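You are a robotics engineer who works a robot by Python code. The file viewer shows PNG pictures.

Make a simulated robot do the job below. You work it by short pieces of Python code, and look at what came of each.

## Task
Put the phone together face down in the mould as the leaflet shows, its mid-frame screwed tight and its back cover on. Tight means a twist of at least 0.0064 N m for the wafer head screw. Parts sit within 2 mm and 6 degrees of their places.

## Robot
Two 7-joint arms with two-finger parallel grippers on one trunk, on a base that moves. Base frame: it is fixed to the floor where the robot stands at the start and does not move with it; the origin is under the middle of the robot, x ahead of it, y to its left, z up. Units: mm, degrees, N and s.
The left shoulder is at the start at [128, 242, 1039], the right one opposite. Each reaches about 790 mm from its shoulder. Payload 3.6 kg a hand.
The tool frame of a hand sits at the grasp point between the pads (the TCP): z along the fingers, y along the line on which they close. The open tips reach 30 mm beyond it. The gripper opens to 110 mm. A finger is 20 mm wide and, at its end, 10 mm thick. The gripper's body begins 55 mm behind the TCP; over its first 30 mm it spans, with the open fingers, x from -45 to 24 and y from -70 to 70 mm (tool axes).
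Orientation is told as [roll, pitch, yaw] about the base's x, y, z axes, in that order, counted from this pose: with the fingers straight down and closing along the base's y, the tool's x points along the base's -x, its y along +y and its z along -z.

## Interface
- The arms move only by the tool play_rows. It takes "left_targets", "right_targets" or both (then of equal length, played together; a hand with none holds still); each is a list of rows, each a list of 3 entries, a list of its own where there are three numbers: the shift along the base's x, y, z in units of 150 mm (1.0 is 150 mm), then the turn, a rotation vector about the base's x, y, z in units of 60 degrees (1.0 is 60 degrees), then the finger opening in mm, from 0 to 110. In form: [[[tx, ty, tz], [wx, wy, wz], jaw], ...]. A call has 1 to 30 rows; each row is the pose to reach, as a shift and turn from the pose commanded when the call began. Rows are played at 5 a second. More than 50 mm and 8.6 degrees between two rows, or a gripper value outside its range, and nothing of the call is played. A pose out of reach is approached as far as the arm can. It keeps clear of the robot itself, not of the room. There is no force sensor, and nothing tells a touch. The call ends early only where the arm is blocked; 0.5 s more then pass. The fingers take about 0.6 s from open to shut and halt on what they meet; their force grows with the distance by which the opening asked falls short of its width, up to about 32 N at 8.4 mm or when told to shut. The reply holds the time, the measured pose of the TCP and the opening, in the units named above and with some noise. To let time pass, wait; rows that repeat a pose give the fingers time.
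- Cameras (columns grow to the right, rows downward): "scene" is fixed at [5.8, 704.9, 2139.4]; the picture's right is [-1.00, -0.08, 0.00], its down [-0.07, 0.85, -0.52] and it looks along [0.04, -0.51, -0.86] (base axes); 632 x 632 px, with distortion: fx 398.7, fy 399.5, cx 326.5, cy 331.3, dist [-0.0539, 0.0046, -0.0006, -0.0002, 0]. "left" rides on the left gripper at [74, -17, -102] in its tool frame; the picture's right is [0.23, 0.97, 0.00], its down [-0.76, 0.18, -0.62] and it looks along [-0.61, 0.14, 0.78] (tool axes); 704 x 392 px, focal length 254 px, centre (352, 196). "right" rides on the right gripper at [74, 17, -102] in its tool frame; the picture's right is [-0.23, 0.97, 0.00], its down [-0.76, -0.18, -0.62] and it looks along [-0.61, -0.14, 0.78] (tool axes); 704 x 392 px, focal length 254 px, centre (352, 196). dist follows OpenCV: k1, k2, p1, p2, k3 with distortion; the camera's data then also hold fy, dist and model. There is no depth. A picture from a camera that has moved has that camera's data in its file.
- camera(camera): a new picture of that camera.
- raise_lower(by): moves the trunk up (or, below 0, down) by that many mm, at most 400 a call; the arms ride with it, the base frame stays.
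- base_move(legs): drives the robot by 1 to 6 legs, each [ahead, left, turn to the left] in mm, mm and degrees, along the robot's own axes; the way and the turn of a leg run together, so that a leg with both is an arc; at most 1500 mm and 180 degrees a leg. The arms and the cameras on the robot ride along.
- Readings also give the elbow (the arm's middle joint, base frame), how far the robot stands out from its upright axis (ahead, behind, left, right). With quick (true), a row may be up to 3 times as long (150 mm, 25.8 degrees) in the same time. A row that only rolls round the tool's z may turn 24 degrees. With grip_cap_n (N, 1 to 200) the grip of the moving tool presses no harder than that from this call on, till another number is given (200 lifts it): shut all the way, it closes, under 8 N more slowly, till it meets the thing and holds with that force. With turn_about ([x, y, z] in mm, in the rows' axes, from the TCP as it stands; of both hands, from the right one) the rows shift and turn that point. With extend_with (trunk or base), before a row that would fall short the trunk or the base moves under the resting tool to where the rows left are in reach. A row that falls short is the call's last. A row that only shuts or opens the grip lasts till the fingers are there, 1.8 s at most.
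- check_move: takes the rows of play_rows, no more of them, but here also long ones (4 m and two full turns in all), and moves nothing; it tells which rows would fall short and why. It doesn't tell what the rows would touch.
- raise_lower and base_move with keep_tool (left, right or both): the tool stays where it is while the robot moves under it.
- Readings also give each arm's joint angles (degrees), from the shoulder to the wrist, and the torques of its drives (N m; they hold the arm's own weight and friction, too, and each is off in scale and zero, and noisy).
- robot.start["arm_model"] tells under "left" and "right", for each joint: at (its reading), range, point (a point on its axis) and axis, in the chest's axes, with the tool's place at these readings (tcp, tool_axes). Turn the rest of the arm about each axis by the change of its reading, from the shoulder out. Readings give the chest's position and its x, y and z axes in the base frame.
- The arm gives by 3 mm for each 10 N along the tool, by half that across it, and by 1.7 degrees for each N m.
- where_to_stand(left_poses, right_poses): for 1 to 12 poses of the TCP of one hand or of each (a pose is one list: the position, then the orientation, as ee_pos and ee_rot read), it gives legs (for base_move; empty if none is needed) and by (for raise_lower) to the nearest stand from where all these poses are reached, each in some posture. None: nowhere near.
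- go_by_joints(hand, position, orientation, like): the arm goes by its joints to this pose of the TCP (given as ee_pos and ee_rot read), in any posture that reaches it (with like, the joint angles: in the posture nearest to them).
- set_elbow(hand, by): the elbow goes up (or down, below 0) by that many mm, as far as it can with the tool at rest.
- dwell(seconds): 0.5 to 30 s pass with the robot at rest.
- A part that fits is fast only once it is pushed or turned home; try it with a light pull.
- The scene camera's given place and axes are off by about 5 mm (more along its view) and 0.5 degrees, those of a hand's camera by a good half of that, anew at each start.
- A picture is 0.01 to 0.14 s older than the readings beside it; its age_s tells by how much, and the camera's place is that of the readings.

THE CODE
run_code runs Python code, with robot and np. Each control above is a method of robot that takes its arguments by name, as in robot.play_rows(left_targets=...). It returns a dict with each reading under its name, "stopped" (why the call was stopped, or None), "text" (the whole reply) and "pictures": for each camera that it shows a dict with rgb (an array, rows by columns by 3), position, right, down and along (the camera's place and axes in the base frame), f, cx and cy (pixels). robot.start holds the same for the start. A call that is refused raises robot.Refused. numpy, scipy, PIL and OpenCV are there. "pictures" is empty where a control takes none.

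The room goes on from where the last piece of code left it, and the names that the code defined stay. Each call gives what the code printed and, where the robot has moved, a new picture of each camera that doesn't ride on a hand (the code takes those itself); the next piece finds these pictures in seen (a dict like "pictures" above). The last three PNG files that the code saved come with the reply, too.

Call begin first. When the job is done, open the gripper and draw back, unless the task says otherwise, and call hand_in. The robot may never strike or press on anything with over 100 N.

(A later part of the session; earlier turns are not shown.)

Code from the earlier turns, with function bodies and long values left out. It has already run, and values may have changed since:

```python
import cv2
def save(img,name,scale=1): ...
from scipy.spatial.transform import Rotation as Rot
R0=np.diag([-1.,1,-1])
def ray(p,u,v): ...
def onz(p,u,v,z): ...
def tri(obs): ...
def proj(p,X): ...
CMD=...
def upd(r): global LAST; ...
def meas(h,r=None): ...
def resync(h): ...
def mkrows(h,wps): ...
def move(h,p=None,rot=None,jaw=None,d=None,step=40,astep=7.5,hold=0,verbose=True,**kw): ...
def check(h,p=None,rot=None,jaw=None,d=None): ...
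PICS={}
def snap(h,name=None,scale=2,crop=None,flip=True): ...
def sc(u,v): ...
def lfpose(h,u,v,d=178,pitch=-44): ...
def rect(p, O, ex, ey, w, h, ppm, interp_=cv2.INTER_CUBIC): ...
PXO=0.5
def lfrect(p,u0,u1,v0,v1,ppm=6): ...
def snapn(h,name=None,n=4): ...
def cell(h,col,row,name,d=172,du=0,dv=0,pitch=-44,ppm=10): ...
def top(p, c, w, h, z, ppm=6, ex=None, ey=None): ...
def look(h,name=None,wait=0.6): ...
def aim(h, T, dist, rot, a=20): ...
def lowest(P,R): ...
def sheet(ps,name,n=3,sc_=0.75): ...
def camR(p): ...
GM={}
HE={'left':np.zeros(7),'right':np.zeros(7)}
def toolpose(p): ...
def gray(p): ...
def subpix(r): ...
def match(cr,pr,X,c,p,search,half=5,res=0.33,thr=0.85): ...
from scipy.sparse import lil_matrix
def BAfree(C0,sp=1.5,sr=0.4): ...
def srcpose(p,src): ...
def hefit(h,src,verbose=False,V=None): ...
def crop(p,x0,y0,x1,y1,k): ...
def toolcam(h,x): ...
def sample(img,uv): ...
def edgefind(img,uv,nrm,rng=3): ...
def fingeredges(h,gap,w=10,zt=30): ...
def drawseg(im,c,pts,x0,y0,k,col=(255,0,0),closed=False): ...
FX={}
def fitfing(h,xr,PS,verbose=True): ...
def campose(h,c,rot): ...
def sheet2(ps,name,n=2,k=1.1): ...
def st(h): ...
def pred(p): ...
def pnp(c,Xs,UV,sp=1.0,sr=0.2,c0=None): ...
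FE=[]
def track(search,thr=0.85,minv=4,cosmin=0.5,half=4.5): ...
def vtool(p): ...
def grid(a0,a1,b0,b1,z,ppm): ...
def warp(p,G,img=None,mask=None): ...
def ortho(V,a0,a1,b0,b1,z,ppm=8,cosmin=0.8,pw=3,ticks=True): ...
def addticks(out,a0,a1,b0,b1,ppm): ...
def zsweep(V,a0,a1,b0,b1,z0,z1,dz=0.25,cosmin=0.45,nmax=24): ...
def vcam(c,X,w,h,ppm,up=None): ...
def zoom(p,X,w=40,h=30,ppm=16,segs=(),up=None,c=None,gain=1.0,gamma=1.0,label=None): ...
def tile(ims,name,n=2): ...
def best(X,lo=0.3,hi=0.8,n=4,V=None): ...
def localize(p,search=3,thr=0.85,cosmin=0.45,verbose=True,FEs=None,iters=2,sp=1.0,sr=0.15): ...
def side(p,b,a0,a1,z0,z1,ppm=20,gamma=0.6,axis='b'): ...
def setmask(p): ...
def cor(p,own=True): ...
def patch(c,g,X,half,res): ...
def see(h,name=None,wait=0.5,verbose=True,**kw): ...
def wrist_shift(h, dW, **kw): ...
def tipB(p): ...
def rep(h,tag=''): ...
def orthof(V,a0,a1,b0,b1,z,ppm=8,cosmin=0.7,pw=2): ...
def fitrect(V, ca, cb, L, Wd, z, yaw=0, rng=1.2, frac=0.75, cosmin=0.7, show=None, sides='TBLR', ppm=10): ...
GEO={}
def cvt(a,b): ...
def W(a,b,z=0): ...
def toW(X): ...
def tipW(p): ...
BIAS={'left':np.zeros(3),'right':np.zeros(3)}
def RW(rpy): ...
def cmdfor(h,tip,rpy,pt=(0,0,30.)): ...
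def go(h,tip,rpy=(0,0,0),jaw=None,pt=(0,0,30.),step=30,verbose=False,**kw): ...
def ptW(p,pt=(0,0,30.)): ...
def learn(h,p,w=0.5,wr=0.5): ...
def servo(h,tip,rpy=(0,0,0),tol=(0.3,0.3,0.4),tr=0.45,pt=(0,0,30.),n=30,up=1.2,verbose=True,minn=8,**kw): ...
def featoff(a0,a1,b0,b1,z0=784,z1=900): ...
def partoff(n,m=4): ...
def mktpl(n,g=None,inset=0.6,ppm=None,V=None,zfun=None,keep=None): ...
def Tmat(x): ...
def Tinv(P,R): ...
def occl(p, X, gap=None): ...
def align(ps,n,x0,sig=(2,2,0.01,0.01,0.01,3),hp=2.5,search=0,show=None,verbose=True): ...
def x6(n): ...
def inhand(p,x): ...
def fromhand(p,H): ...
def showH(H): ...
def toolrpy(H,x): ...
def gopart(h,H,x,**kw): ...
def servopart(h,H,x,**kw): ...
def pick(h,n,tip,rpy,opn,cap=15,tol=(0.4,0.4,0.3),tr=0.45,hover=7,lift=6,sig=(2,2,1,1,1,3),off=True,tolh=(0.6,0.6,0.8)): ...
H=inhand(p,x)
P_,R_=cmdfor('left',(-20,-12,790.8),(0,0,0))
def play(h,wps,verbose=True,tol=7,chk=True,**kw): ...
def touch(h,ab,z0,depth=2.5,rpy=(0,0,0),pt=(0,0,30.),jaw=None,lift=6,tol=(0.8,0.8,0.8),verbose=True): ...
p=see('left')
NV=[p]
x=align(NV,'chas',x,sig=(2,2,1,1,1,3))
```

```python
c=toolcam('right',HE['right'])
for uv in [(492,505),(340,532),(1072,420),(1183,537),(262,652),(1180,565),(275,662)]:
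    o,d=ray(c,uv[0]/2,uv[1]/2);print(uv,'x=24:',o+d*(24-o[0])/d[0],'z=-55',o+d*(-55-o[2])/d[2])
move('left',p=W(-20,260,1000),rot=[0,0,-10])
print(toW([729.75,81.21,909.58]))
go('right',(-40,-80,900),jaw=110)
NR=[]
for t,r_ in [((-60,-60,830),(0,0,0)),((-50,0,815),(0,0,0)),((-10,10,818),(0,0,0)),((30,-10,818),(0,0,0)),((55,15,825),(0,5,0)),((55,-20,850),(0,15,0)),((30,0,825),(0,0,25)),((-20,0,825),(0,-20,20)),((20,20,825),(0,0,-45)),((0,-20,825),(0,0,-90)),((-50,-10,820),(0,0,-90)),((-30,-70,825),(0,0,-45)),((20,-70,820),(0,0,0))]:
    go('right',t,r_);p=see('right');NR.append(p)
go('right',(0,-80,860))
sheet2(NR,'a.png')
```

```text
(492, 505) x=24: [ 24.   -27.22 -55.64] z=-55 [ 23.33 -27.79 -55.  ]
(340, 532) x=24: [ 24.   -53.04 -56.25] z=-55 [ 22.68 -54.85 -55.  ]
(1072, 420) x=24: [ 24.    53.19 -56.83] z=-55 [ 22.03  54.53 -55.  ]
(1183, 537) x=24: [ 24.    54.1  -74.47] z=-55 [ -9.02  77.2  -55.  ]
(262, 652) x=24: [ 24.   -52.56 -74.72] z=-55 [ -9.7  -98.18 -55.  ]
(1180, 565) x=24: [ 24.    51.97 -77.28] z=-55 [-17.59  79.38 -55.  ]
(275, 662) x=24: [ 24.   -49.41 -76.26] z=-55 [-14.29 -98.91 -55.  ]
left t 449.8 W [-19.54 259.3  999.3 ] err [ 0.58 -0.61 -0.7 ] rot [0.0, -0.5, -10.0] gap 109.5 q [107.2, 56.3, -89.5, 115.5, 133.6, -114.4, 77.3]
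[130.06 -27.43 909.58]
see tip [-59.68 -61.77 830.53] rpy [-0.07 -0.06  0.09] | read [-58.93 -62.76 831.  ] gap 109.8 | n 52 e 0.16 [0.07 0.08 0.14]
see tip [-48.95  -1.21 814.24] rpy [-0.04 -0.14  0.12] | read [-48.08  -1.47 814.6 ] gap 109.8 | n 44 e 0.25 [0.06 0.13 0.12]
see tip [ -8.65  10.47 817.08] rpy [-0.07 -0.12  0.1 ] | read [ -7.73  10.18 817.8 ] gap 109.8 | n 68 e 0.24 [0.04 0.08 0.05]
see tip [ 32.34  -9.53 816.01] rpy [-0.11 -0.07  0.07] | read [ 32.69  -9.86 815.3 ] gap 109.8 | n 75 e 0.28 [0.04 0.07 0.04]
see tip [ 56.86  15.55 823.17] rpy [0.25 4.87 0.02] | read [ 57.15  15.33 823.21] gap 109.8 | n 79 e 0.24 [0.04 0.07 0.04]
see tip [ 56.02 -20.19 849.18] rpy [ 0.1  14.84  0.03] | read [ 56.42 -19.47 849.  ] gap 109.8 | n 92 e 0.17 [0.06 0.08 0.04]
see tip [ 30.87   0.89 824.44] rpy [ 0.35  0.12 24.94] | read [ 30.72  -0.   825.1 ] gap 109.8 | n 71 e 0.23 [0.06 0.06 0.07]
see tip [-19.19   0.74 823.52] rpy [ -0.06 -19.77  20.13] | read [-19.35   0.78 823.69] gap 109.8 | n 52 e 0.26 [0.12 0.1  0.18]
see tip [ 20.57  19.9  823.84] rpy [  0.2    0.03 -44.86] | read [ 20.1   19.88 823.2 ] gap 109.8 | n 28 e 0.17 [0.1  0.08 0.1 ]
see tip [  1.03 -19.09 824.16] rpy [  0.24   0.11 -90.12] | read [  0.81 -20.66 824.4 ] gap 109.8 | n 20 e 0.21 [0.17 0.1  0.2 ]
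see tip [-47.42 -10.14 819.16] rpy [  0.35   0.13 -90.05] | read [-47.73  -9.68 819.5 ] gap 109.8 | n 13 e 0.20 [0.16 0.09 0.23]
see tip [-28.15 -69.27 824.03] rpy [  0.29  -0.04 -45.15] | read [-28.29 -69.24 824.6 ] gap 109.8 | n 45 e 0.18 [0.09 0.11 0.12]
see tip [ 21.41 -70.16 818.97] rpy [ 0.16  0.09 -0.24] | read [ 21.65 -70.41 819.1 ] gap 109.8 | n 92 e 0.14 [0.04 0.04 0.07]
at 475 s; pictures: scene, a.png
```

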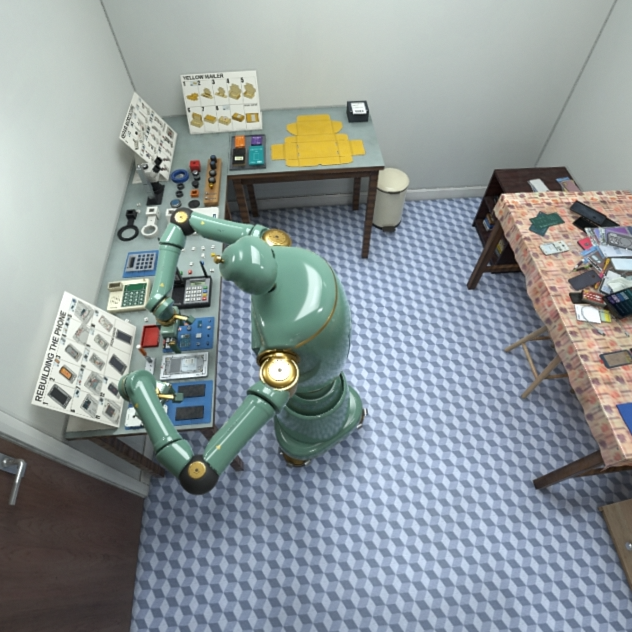

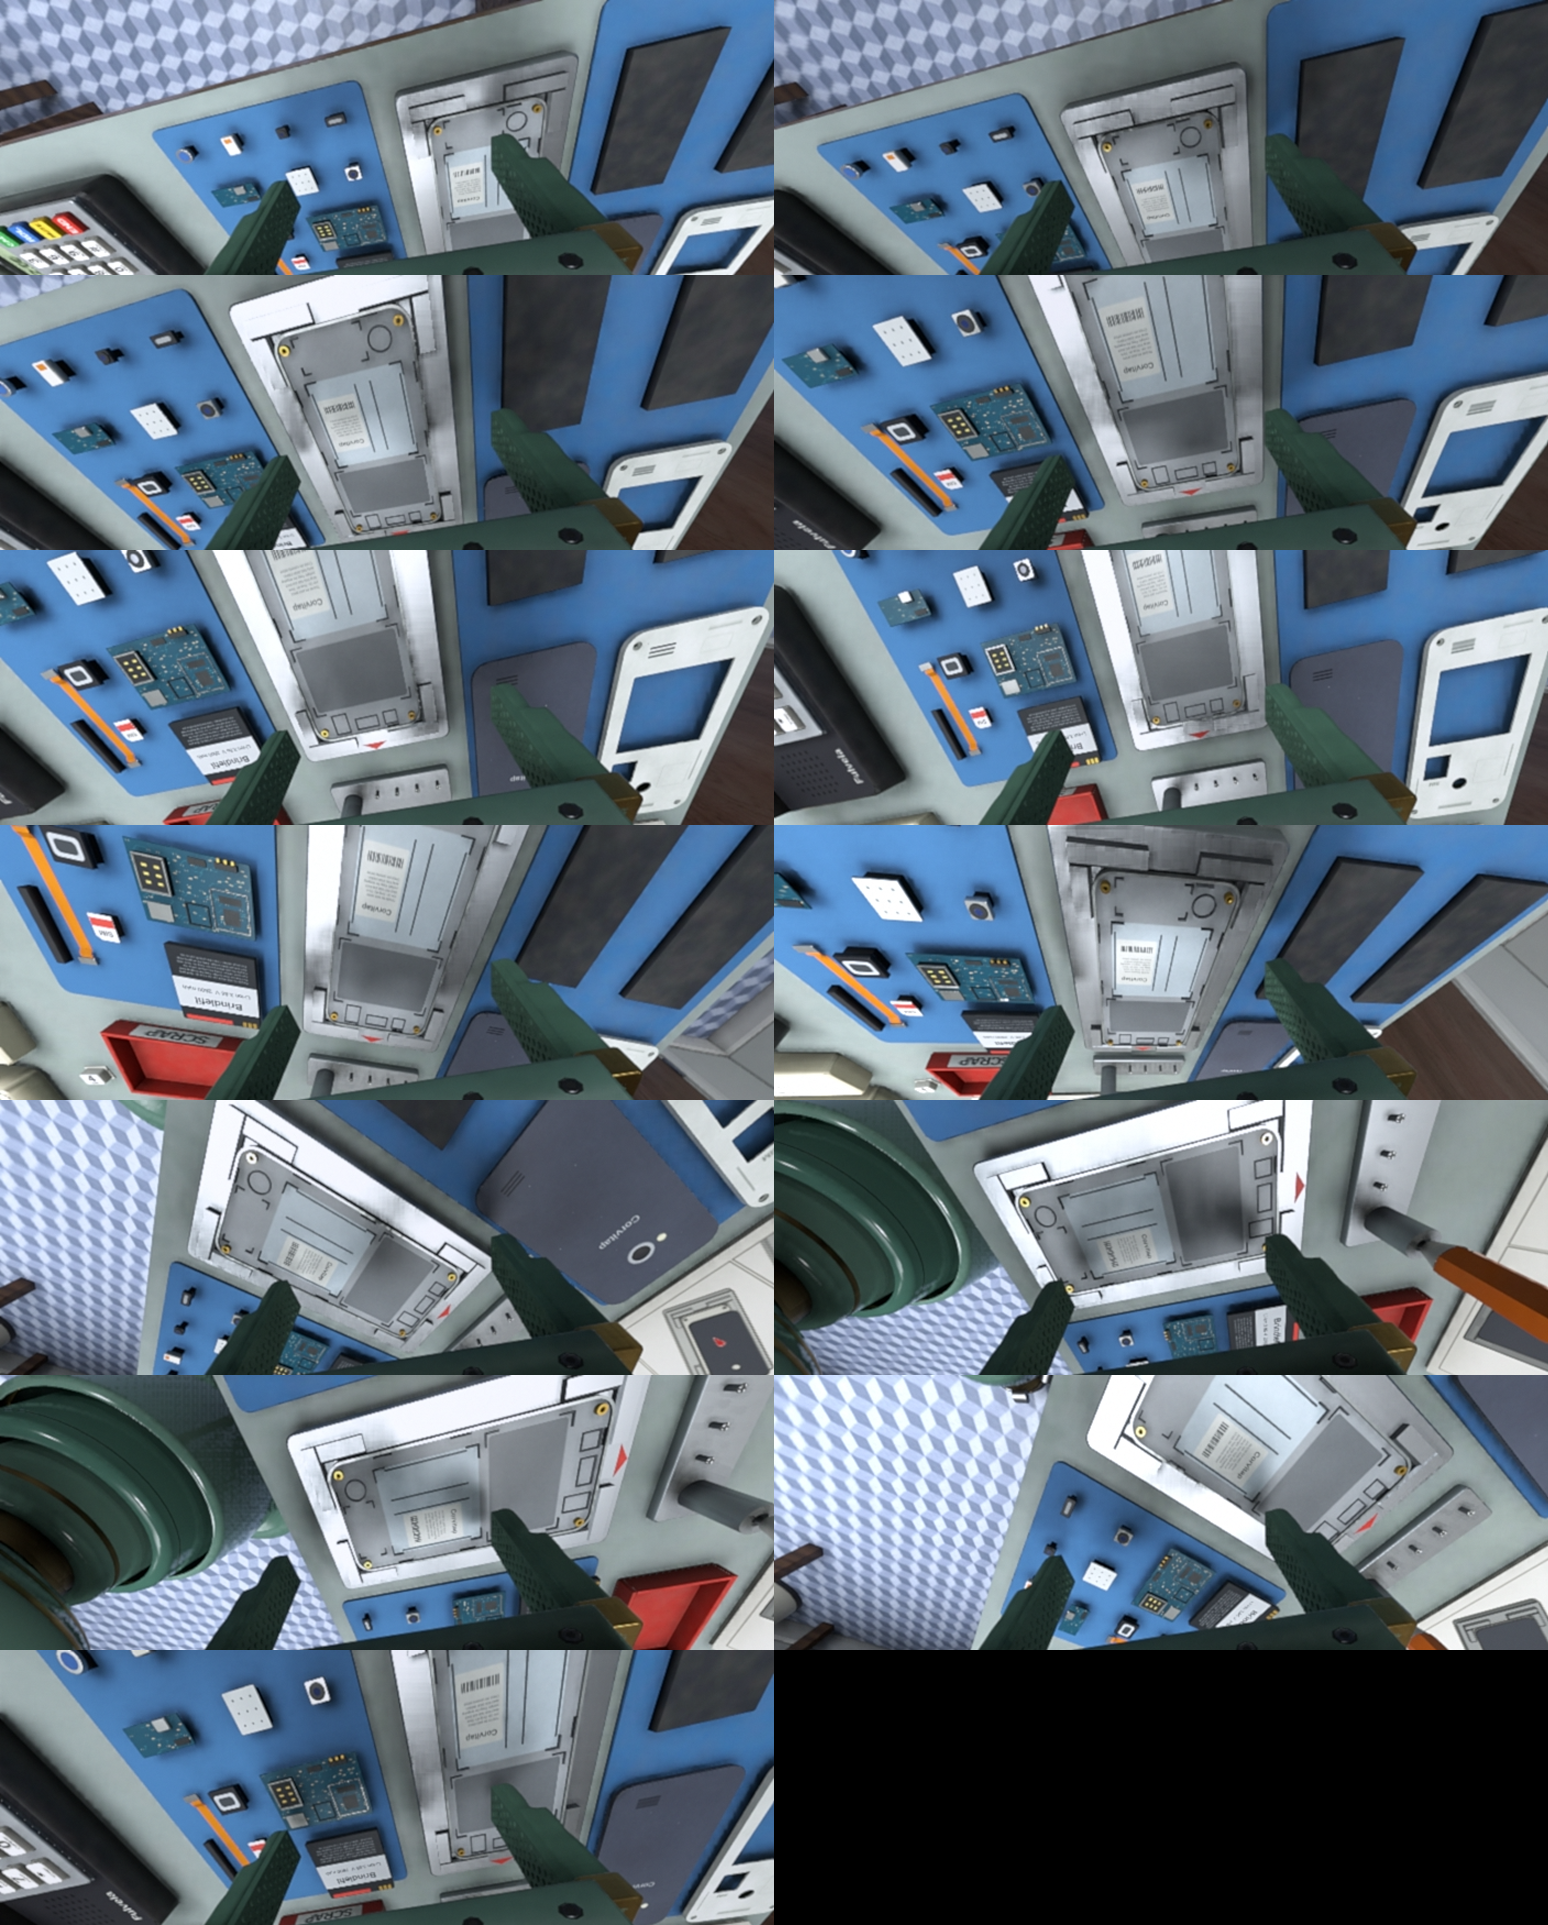

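```python
import scipy.sparse as sps
from scipy.optimize._numdiff import approx_derivative,group_columns
def BA2(V,F,sold=0.08):
    # F: list of dict(X,obs=[(k,uv)],old=bool)
    nv=len(V);C0=[pred(p) for p in V];Cc=[cor(p) for p in V]
    fi=np.array([i for i,f in enumerate(F) for k,uv in f['o']]);vi=np.array([k for f in F for k,uv in f['o']]);UV=np.array([uv for f in F for k,uv in f['o']])
    RR=lambda C:np.array([np.stack([c['right'],c['down'],c['along']],1) for c in C])
    P0=np.array([c['position'] for c in C0]);Rr=RR(C0);f0=np.array([c['f'] for c in C0])
    X0=np.array([f['X'] for f in F]);wx=np.array([1/sold if f['old'] else 1e-2 for f in F])
    def res(x):
        d=x[:6*nv].reshape(nv,6);X=x[6*nv:].reshape(-1,3);R=Rot.from_rotvec(d[:,:3],degrees=True).as_matrix()@Rr
        Y=np.einsum('nij,ni->nj',R[vi],X[fi]-(P0+d[:,3:])[vi])
        return np.concatenate([((Y[:,:2]/Y[:,2:]*f0[vi][:,None]+[352,196]-UV)/0.2).ravel(),(d/([0.12]*3+[0.8]*3)).ravel(),((X-X0)*wx[:,None]).ravel()])
    d0=np.hstack([Rot.from_matrix(RR(Cc)@Rr.transpose(0,2,1)).as_rotvec(degrees=True),np.array([c['position'] for c in Cc])-P0])
    x=np.concatenate([d0.ravel(),X0.ravel()]);n=len(fi);J=lil_matrix((2*n+len(x),len(x)),dtype=int)
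    for a in range(2):
        for b in range(6): J[2*np.arange(n)+a,6*vi+b]=1
        for b in range(3): J[2*np.arange(n)+a,6*nv+3*fi+b]=1
    J[2*n+np.arange(len(x)),np.arange(len(x))]=1
    J=J.tocsr();grp=group_columns(J)
    for it in range(8):
        r=res(x);e=np.linalg.norm(r[:2*n].reshape(-1,2),axis=1);k=5 if it<2 else 1.3
        w=np.ones(len(r));w[:2*n]=np.repeat(1/np.sqrt(1+(e/k)**2),2)
        A=sps.diags(w)@approx_derivative(res,x,method='2-point',abs_step=1e-4,sparsity=(J,grp))
        x=x-np.linalg.solve((A.T@A).toarray(),A.T@(w*r))
    d=x[:6*nv].reshape(nv,6);X=x[6*nv:].reshape(-1,3);e=np.linalg.norm(res(x)[:2*n].reshape(-1,2),axis=1)*0.2
    R=Rot.from_rotvec(d[:,:3],degrees=True).as_matrix()@Rr
    for k,p in enumerate(V): p['vis']=(P0[k]+d[k,3:],R[k],f0[k])
    for i,f in enumerate(F):
        f['e']=e[fi==i]
        if not f['old']: f['X']=X[i]
    print('BA2 feats',len(F),'new',sum(not f['old'] for f in F),'obs',n,'med',np.median(e).round(3),'90%',np.percentile(e,90).round(2))
def remap(V,box,zfun,spacing=4,minv=4,half=4.5,excl=None):
    act=[f for f in FE if f['obs'] and not f.get('off')];AX=np.array([f['X'] for f in act])
    old={}
    for k,p in enumerate(V):
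        for X,uv,e in zip(*p['locpts']):
            i=int(np.argmin(np.linalg.norm(AX-X,axis=1)))
            if np.linalg.norm(AX[i]-X)<1e-6: old.setdefault(i,[]).append((k,uv))
    FO=[dict(X=AX[i],o=o,old=True,f=act[i]) for i,o in old.items()]
    NEW=[];have=[AX[i] for i in old]
    for pr in V:
        c=cor(pr);g=cv2.cvtColor(pr['rgb'],cv2.COLOR_RGB2GRAY)
        pts=cv2.goodFeaturesToTrack(g,400,0.005,5,mask=cv2.erode(c['mask'],np.ones((13,13),np.uint8)),blockSize=5)[:,0]+PXO
        for u,v in pts:
            o,d=ray(c,u,v)
            if d[2]>-0.72: continue
            w=toW(onz(c,u,v,792));w=toW(onz(c,u,v,zfun(*w[:2])));X=W(*w)
            if not(box[0]<w[0]<box[1] and box[2]<w[1]<box[3]) or (excl and excl(*w[:2])): continue
            if have and np.linalg.norm((np.array(have)-X)[:,:2],axis=1).min()<spacing: continue
            have.append(X);NEW.append(dict(X=X,ref=pr,uv=np.array([u,v]),old=False))
    for search,thr in[(3.5,0.85),(1.5,0.88)]:
        C=[cor(p) for p in V];G=[]
        for f in NEW:
            cr=cor(f['ref']);X=onz(cr,*f['uv'],f['X'][2]);ob=[]
            for k,(p,c) in enumerate(zip(V,C)):
                if p is f['ref']: ob.append((k,f['uv']));continue
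                d=c['position']-X;uv=proj(c,X)
                if d[2]/np.linalg.norm(d)<0.5 or not(0<uv[0]<704 and 0<uv[1]<330): continue
                m=match(cr,f['ref'],X,c,p,search,thr=thr,half=half)
                if m is not None: ob.append((k,m[0]))
            if len(ob)>=minv:
                X,e=tri([(C[k],*uv) for k,uv in ob])
                if 778<X[2]<830 and np.median(e)<0.5: f['X']=X;f['o']=ob;G.append(f)
        NEW=G;BA2(V,FO+NEW)
    n=0
    for f in NEW:
        good=[(V[k],uv) for (k,uv),e in zip(f['o'],f['e']) if e<0.35]
        if len(good)>=minv and len(good)>=0.7*len(f['o']):
            dd=np.array([cor(v)['position']-f['X'] for v,_ in good]);ds=np.linalg.norm(dd,axis=1)
            FE.append(dict(X=f['X'],obs=[1],views=good,dist=ds,dirs=dd/ds[:,None],ref=f['ref'],uv=f['uv']));n+=1
    nb=0
    for f in FO:
        if len(f['e'])>=3 and np.median(f['e'])>0.5: f['f']['off']=True;nb+=1
    print('added',n,'dropped',nb)
def zf(a,b):
    if abs(a)<73 and abs(b)<36: return 797.3
    if abs(a)<88 and abs(b)<51: return 795
    return 789.7
V2=NV+NR
remap(V2,(-110,200,-230,240),zf)
x=align(V2[:12],'chas',x,sig=(2,2,1,1,1,3));CH=x.copy()
save(np.vstack([ortho(V2,38,76,-38,38,797.4,20,cosmin=0.8),ortho(V2,-76,-40,-38,38,797.4,20,cosmin=0.8)]),'a.png')
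for n,r_ in dict(label=(-30,0,-20,-3),pock=(54,70,-22,20),motor=(-66,-52,10,25),boss=(62,68,26,32),boss2=(-69,-62,-32,-26),corner=(46,55,24,33)).items(): print(n,zsweep(V2,*r_,795,802,0.25))
```

```text
BA2 feats 357 new 183 obs 2509 med 0.131 90% 0.48
BA2 feats 345 new 171 obs 2377 med 0.125 90% 0.43
added 142 dropped 11
align chas [ -0.17  -0.22 797.1   -0.04  -0.03   0.1 ] ncc 0.91 vis 1.00 sd [0. 0. 0. 0. 0. 0.]
label (796.73, 0.61, 17)
pock (797.29, 0.84, 14)
motor (797.09, 0.93, 8)
boss (797.4, 0.6, 15)
boss2 (800.03, 0.5, 11)
corner (797.36, 0.77, 16)
at 475 s; pictures: a.png
```

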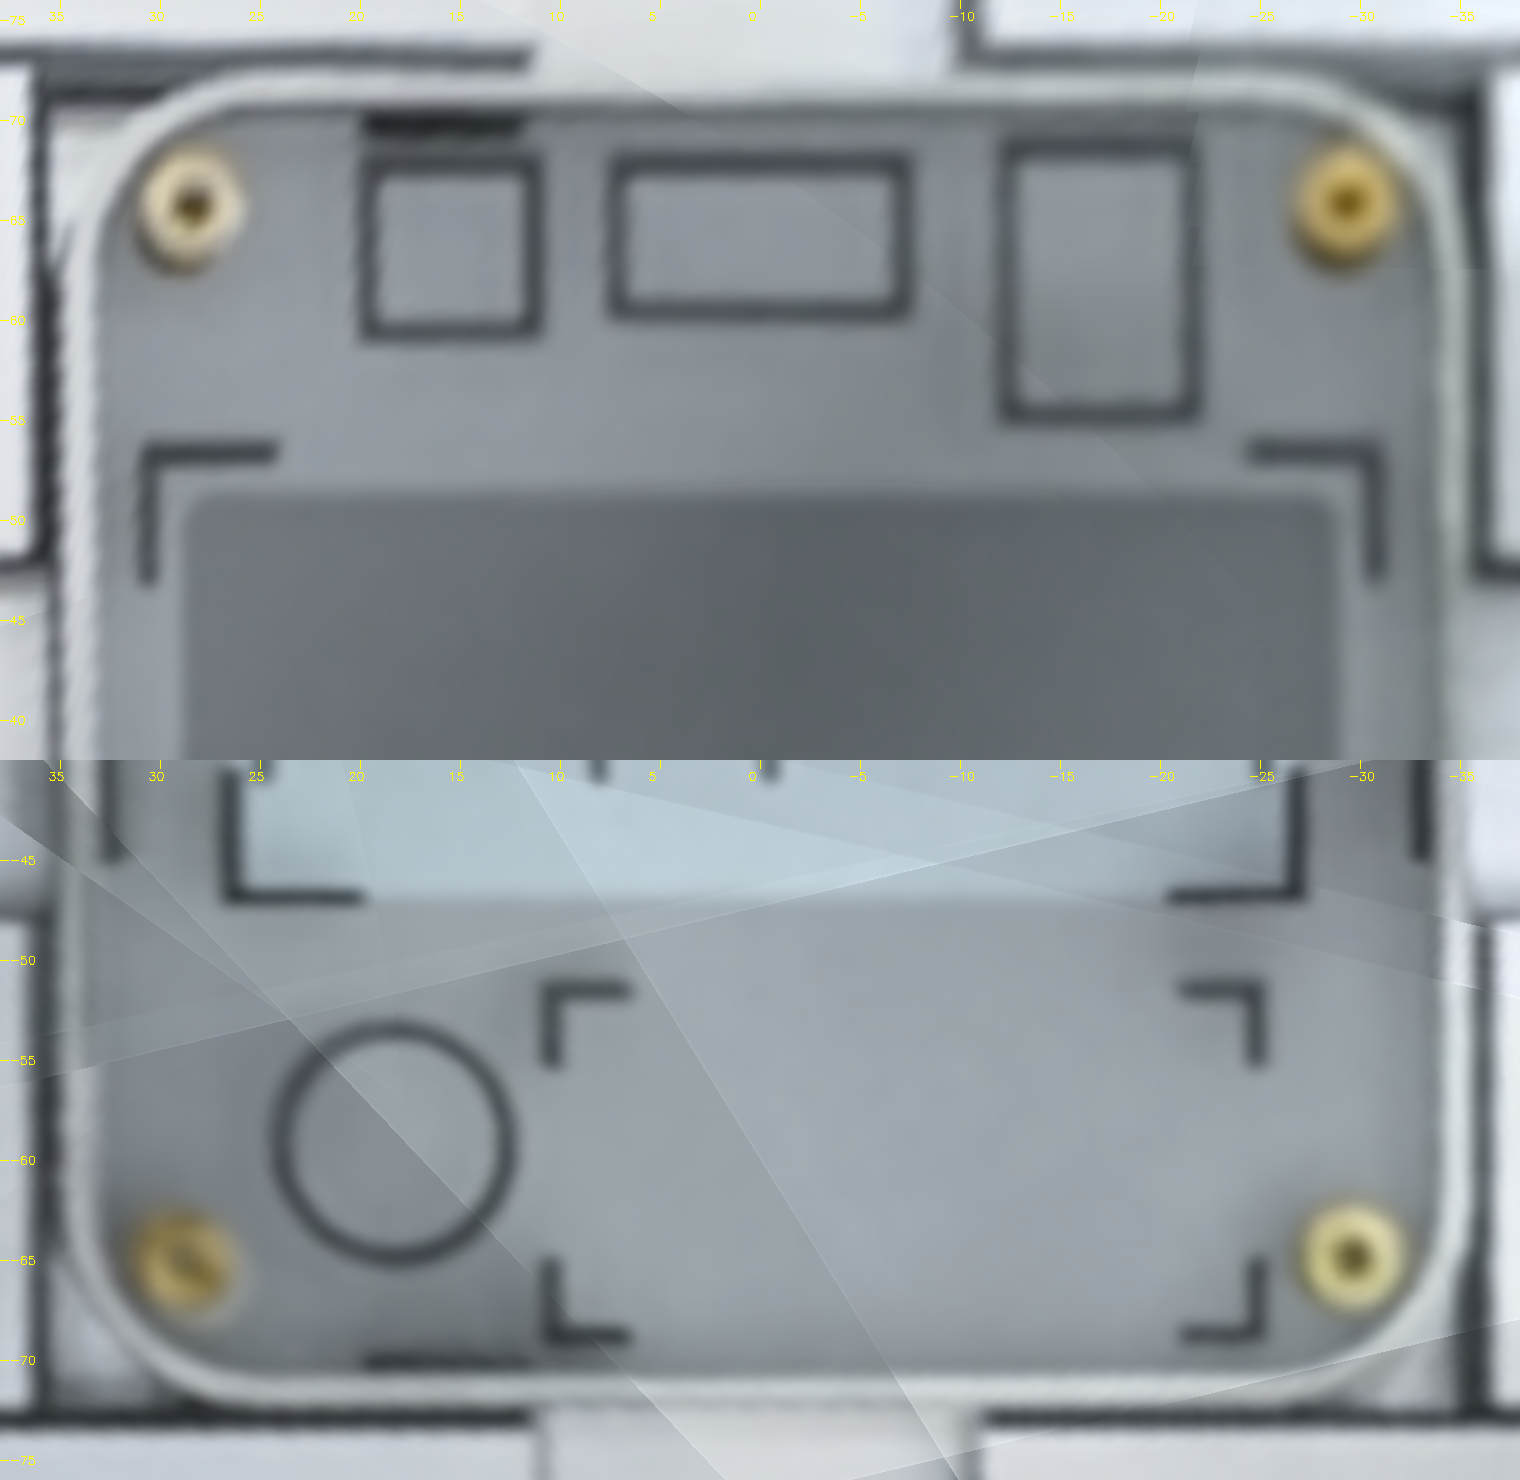

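```python
go('right',(25,0,830),jaw=0)
go('right',(30,0,805))
for n,ab,z0 in [('floor',(32,0),796.8),('wall',(56,0),797.6),('rim',(68,-1),798.8),('clip',(68,13),799.8),('boss',(57,21),800.1),('finger edge 25.5',(57,15.5),797.8),('finger edge 27.5',(57,17.7),797.8),('boardwall',(46,20),797.7)]:
    print(n,end=' ');touch('right',ab,z0,1.8,lift=7,tol=(0.5,0.5,0.8) if z0>798 or 'edge' not in n else (0.4,0.4,3))
go('right',(30,0,830))
```

```text
floor touch [ 31.69  -0.05 797.31] rpy [ 0.03 -0.15 -0.21] aim 795.0 n 162 e 0.17
wall touch [ 56.24   0.2  798.58] rpy [ 0.   -0.35 -0.25] aim 795.8000000000001 n 142 e 0.20
rim touch [ 68.71  -0.58 799.29] rpy [ 0.04 -0.3  -0.25] aim 797.0 n 144 e 0.16
clip touch [ 68.1   12.87 800.66] rpy [-0.06 -0.29 -0.27] aim 798.0 n 142 e 0.18
boss touch [ 57.3   21.   800.75] rpy [-0.03 -0.22 -0.24] aim 798.3000000000001 n 140 e 0.22
finger edge 25.5 touch [ 56.94  15.8  798.59] rpy [-0.01 -0.26 -0.25] aim 796.0 n 140 e 0.28
finger edge 27.5 touch [ 57.09  17.29 798.57] rpy [-0.   -0.3  -0.25] aim 796.0 n 139 e 0.28
boardwall touch [ 45.57  20.04 798.43] rpy [ 0.02 -0.41 -0.29] aim 795.9000000000001 n 150 e 0.22
at 518 s; pictures: scene
```

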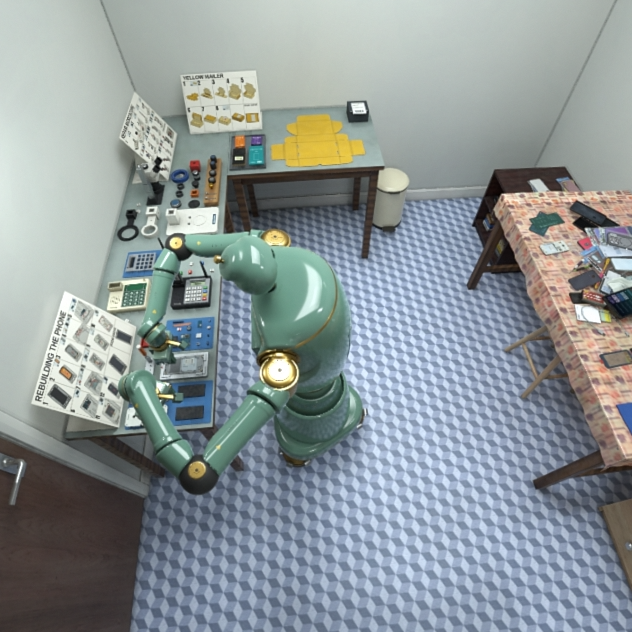

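```python
HE['right'][3:6]=FX['right'][3:6]+GM['right'][1].T@np.array([0,0,-0.13-0.53]);BIAS['right'][2]-=0.53
FL=796.78
for ab in [(57,18.0),(57,18.7),(57,19.4),(57,20.1),(52.3,24),(53,24),(53.7,24)]:
    w,p=touch('right',ab,800.0,3.0,lift=5,tol=(0.3,0.3,0.8),verbose=False);print(ab,w-[0,0,FL],tipW(p)[1])
go('right',(30,0,830))
def box(a,b,L,Wd,z0,z1,col=(255,0,0)):
    P=lambda z:[W(a+i*L/2,b+j*Wd/2,z) for i,j in[(1,1),(1,-1),(-1,-1),(-1,1),(1,1)]]
    return [(P(z0),(0,255,0)),(P(z1),col)]
ims=[]
for n,L,Wd,z1 in [('fcam',7,7,792.2),('ear',6,13,792.75),('rcam',10,10,793.3)]:
    g=GEO[n];X=W(g[0],g[1],791);ims+=[zoom(p,X,16,16,24,box(g[0],g[1],L,Wd,789.75,z1),gamma=0.6) for p in best(X,0.3,0.85,n=4)]
tile(ims,'b.png',4)
```

```text
(57, 18.0) [57.69 18.22  3.31] [ 0.02 -0.34 -0.25]
(57, 18.7) [57.46 18.56  3.34] [ 0.01 -0.32 -0.26]
(57, 19.4) [56.78 19.62  3.28] [ 0.13 -0.3  -0.19]
(57, 20.1) [57.92 20.06  3.37] [-0.01 -0.39 -0.22]
(52.3, 24) [52.89 23.92  1.6 ] [-0.07 -0.17 -0.2 ]
(53, 24) [53.64 23.52  1.59] [-0.02 -0.25 -0.18]
(53.7, 24) [53.58 24.46  1.75] [-0.02 -0.23 -0.16]
at 569 s; pictures: scene, b.png
```

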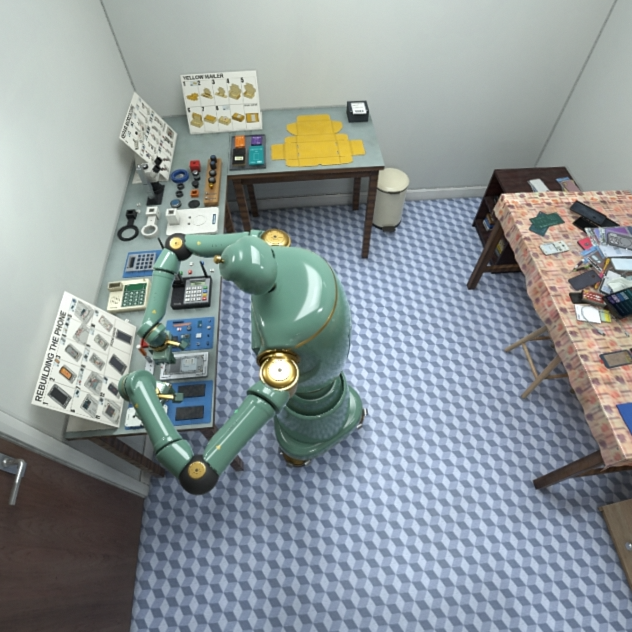

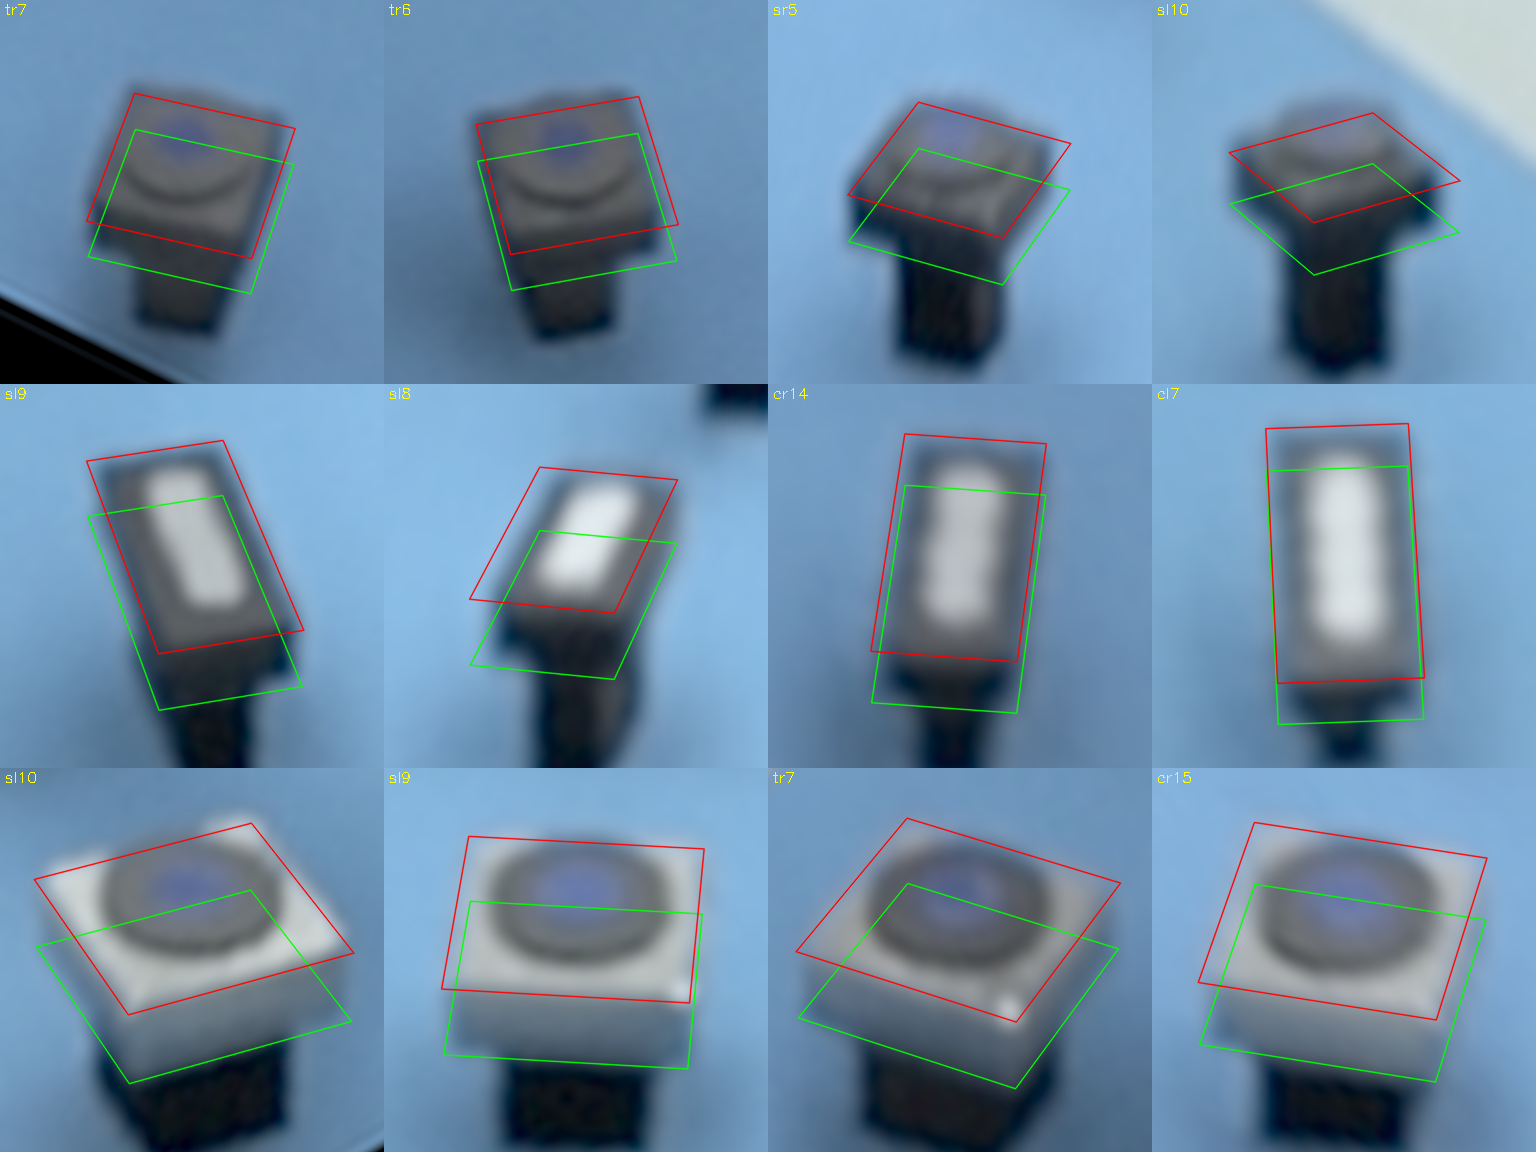

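```python
PED=789.75
for n in ['jack','fcam','ear','shield','rcam','spk','sim']: mktpl(n,inset=-0.8)
g=GEO['jack']
go('right',(g[0]-9,g[1],840),jaw=14)
H=pick('right','jack',(g[0]-9.0,g[1],PED+1.6),(0,0,0),13.5,sig=(1,1,0.01,0.01,0.01,1.5),tol=(0.3,0.35,0.3),hover=8)
p=PICS['g_jack2'];save(zoom(p,vtool(p)[0]+vtool(p)[1]@H[0],40,30,24),'a.png')
```

```text
servo right tries 2 ok True at [ -92.39 -161.71  799.17] err [-0.45  0.05 -0.18] rot [-0.03 -0.22 -0.22] gap 14.3 n 27 sd [0.18 0.16 0.3 ]
servo right tries 5 ok True at [ -92.17 -161.84  791.49] err [-0.22 -0.09  0.14] rot [-0.04 -0.29 -0.23] gap 14.3 n 27 sd [0.18 0.12 0.26]
see tip [ -92.25 -161.52  791.01] rpy [-0.02 -0.14 -0.2 ] | read [ -92.67 -161.39  791.5 ] gap 7.1 | n 31 e 0.32 [0.16 0.09 0.2 ]
align jack [ -82.63 -161.89  794.2     0.      0.      0.21] ncc 0.42 vis 0.25 sd [0.05 0.08 0.01 0.01 0.01 0.76]
in hand [-9.63 -0.34 -3.16] [0.02 0.14 0.41]
see tip [ -92.17 -161.42  797.34] rpy [-0.07 -0.12 -0.24] | read [ -91.62 -161.77  799.4 ] gap 7.1 | n 31 e 0.30 [0.16 0.08 0.21]
align jack [ -82.54 -161.86  800.52   -0.05    0.02    1.24] ncc 0.37 vis 0.25 sd [0.06 0.07 0.01 0.01 0.01 0.69]
in hand [-9.63 -0.4  -3.16] [0.02 0.14 1.48]
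at 583 s; pictures: scene, b.png, a.png
```

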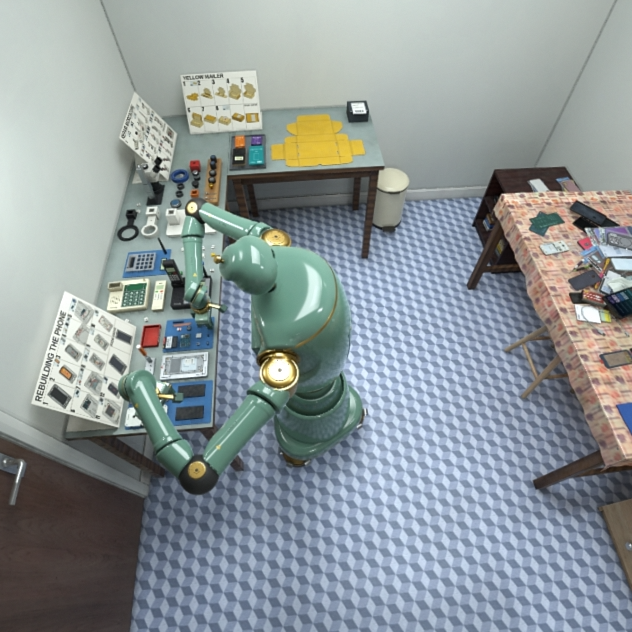

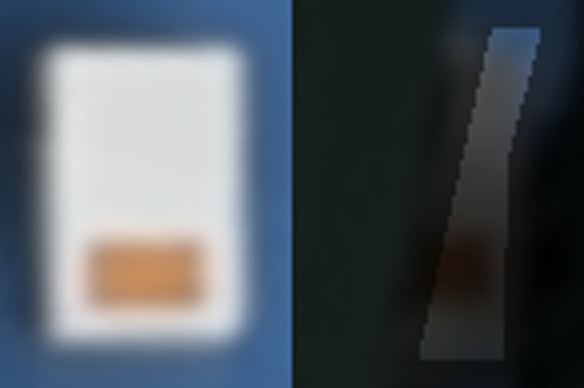

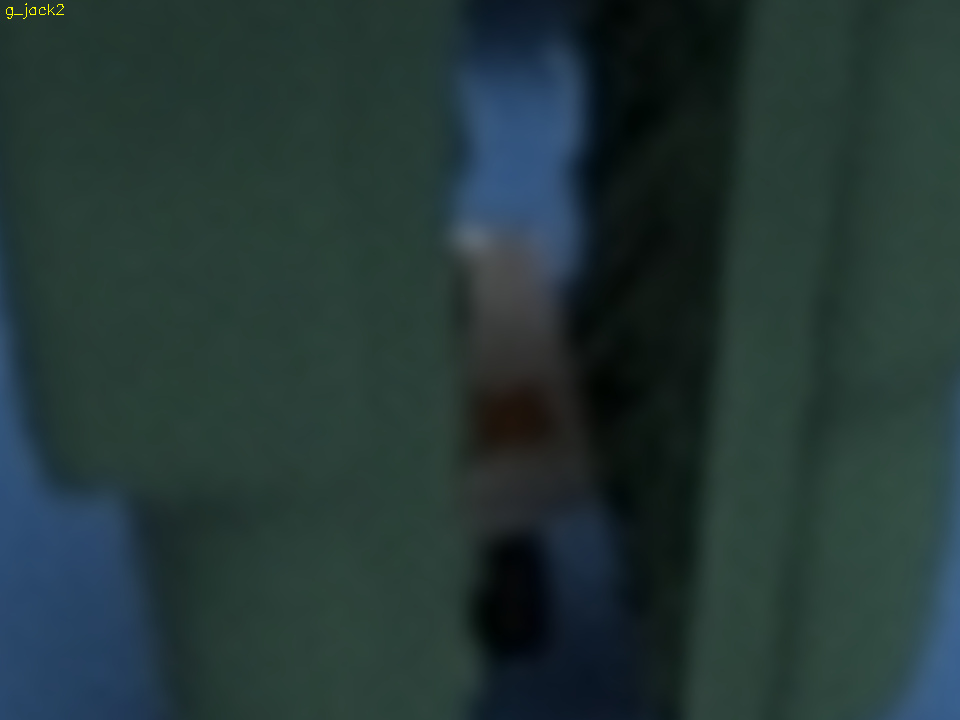

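```python
def insert(h,H,ab,zseat,wall=1.25,yaw=0.1,n=25,dip=0.7,final=0.5,tolh=0.3,zmin=None,spread=0.0):
    # zseat: height of the part's reference top when seated
    zw=zseat+wall;X=lambda z,o=(0,0):[ab[0]+o[0],ab[1]+o[1],z,0,0,yaw]
    p=servopart(h,H,X(zw+1.2),tol=(tolh,tolh,0.6),tr=0.6)
    for i in range(n):
        o=np.random.randn(2)*spread*min(1,i/6)
        P,R=cmdfor(h,X(zw-dip,o)[:3],toolrpy(H,X(0)),pt=H[0]);j=CMD[h][2]
        play(h,([(P+[0,0,dip+0.8],R,j)]*2 if i else [])+[(P,R,j)],verbose=False,chk=False)
        p=see(h,verbose=False);x=fromhand(p,H);print('  try',i,'off',x[:2]-ab,'z above seat %.2f'%(x[2]-zseat),'gap',p['gap'])
        if x[2]<zw-0.35: break
        t,Rv=vtool(p);Pc,Rc=p['cmd'];BIAS[h][:2]+=0.3*(((t+30*Rv[:,2])-(Pc+30*Rc[:,2]))[:2]-BIAS[h][:2])
    else:
        gopart(h,H,X(zw+2));raise RuntimeError('not in')
    P,R=cmdfor(h,[x[0],x[1],zseat-final],toolrpy(H,X(0)),pt=H[0]);P[:2]=CMD[h][0][:2]
    play(h,[(P,R,j)],verbose=False,chk=False)
    p=see(h,verbose=False);x=fromhand(p,H);print('  final off',x[:2]-ab,'z above seat %.2f'%(x[2]-zseat),'rpy',x[3:],'gap',p['gap'])
    return p,x
Hj=(np.array([-9.35,0,30-3.1]),R0.copy())
move('right',d=[0,0,20],verbose=False)
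gopart('right',Hj,[40,-17,820,0,0,0]);gopart('right',Hj,[61.9,-17,808,0,0,0])
p,x=insert('right',Hj,np.array([61.9,-17.0]),FL+4.5)
save(zoom(p,W(61.9,-17,799),40,30,24,gamma=0.7),'a.png')
```

```text
servo right tries 2 ok True at [ 61.71 -16.78 803.41] err [-0.19  0.22 -0.32] rot [-0.01 -0.    0.17] gap 7.1 n 151 sd [0.02 0.03 0.03]
  try 0 off [-0.39 -0.47] z above seat 0.87 gap 7.1
  final off [-0.11 -0.28] z above seat 0.29 rpy [-0.05 -0.05  0.28] gap 7.1
at 592 s; pictures: scene, a.png
```

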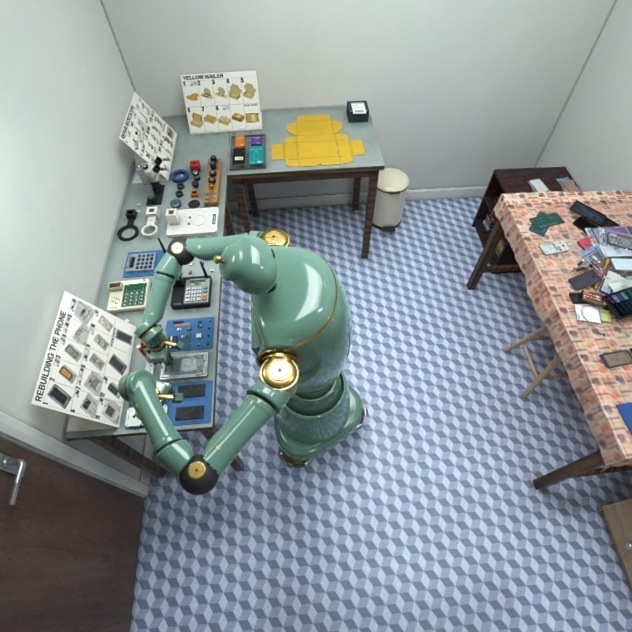

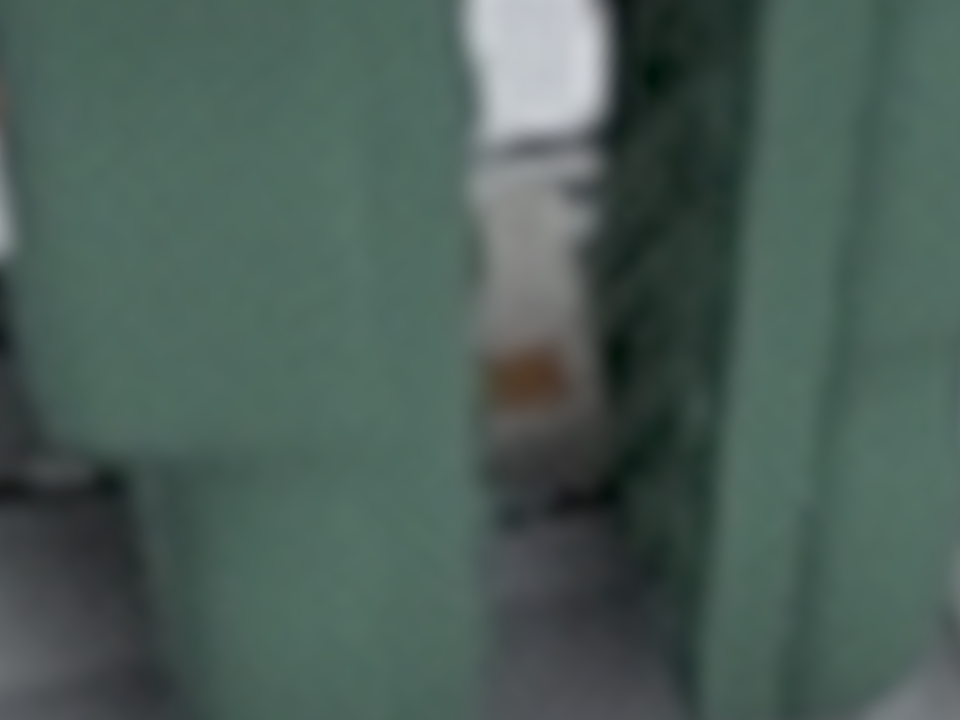

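```python
def release(h,opn,up=14):
    move(h,jaw=opn,hold=1,verbose=False);p=see(h,verbose=False)
    move(h,d=[0,0,up],step=4,verbose=False)
    return p
def inspect(h,ab,z,w=30,hh=24,poses=(((12,0),(0,0,0)),((0,0),(0,-20,-50))),name='a.png',ppm=24,jaw=100,zt=815,segs=()):
    V=[]
    for d,r_ in poses:
        go(h,(min(ab[0]+d[0],66),ab[1]+d[1],zt+(5 if abs(r_[1])>5 else 0)),r_,jaw=jaw);V.append(see(h,verbose=False))
    ims=[]
    for p in V:
        ims+=[addticks(np.clip(warp(p,grid(ab[0]-hh/2,ab[0]+hh/2,ab[1]-w/2,ab[1]+w/2,z,ppm))[0],0,255).astype(np.uint8),ab[0]-hh/2,ab[0]+hh/2,ab[1]-w/2,ab[1]+w/2,ppm),zoom(p,W(*ab,z),w,hh,ppm,segs,gamma=0.75)]
    tile(ims,name);return V
release('right',12)
V=inspect('right',(61.9,-17),801.28,poses=(((4,0),(0,0,0)),((-25,0),(0,-25,-45))))
x=align(V,'jack',[61.9,-17,801.28,0,0,0],sig=(1,1,1,0.01,0.01,3))
```

```text
align jack [ 61.82 -16.97 801.75   0.     0.    -0.14] ncc 0.95 vis 1.00 sd [0.04 0.03 0.04 0.01 0.01 0.23]
at 598 s; pictures: scene, a.png
```

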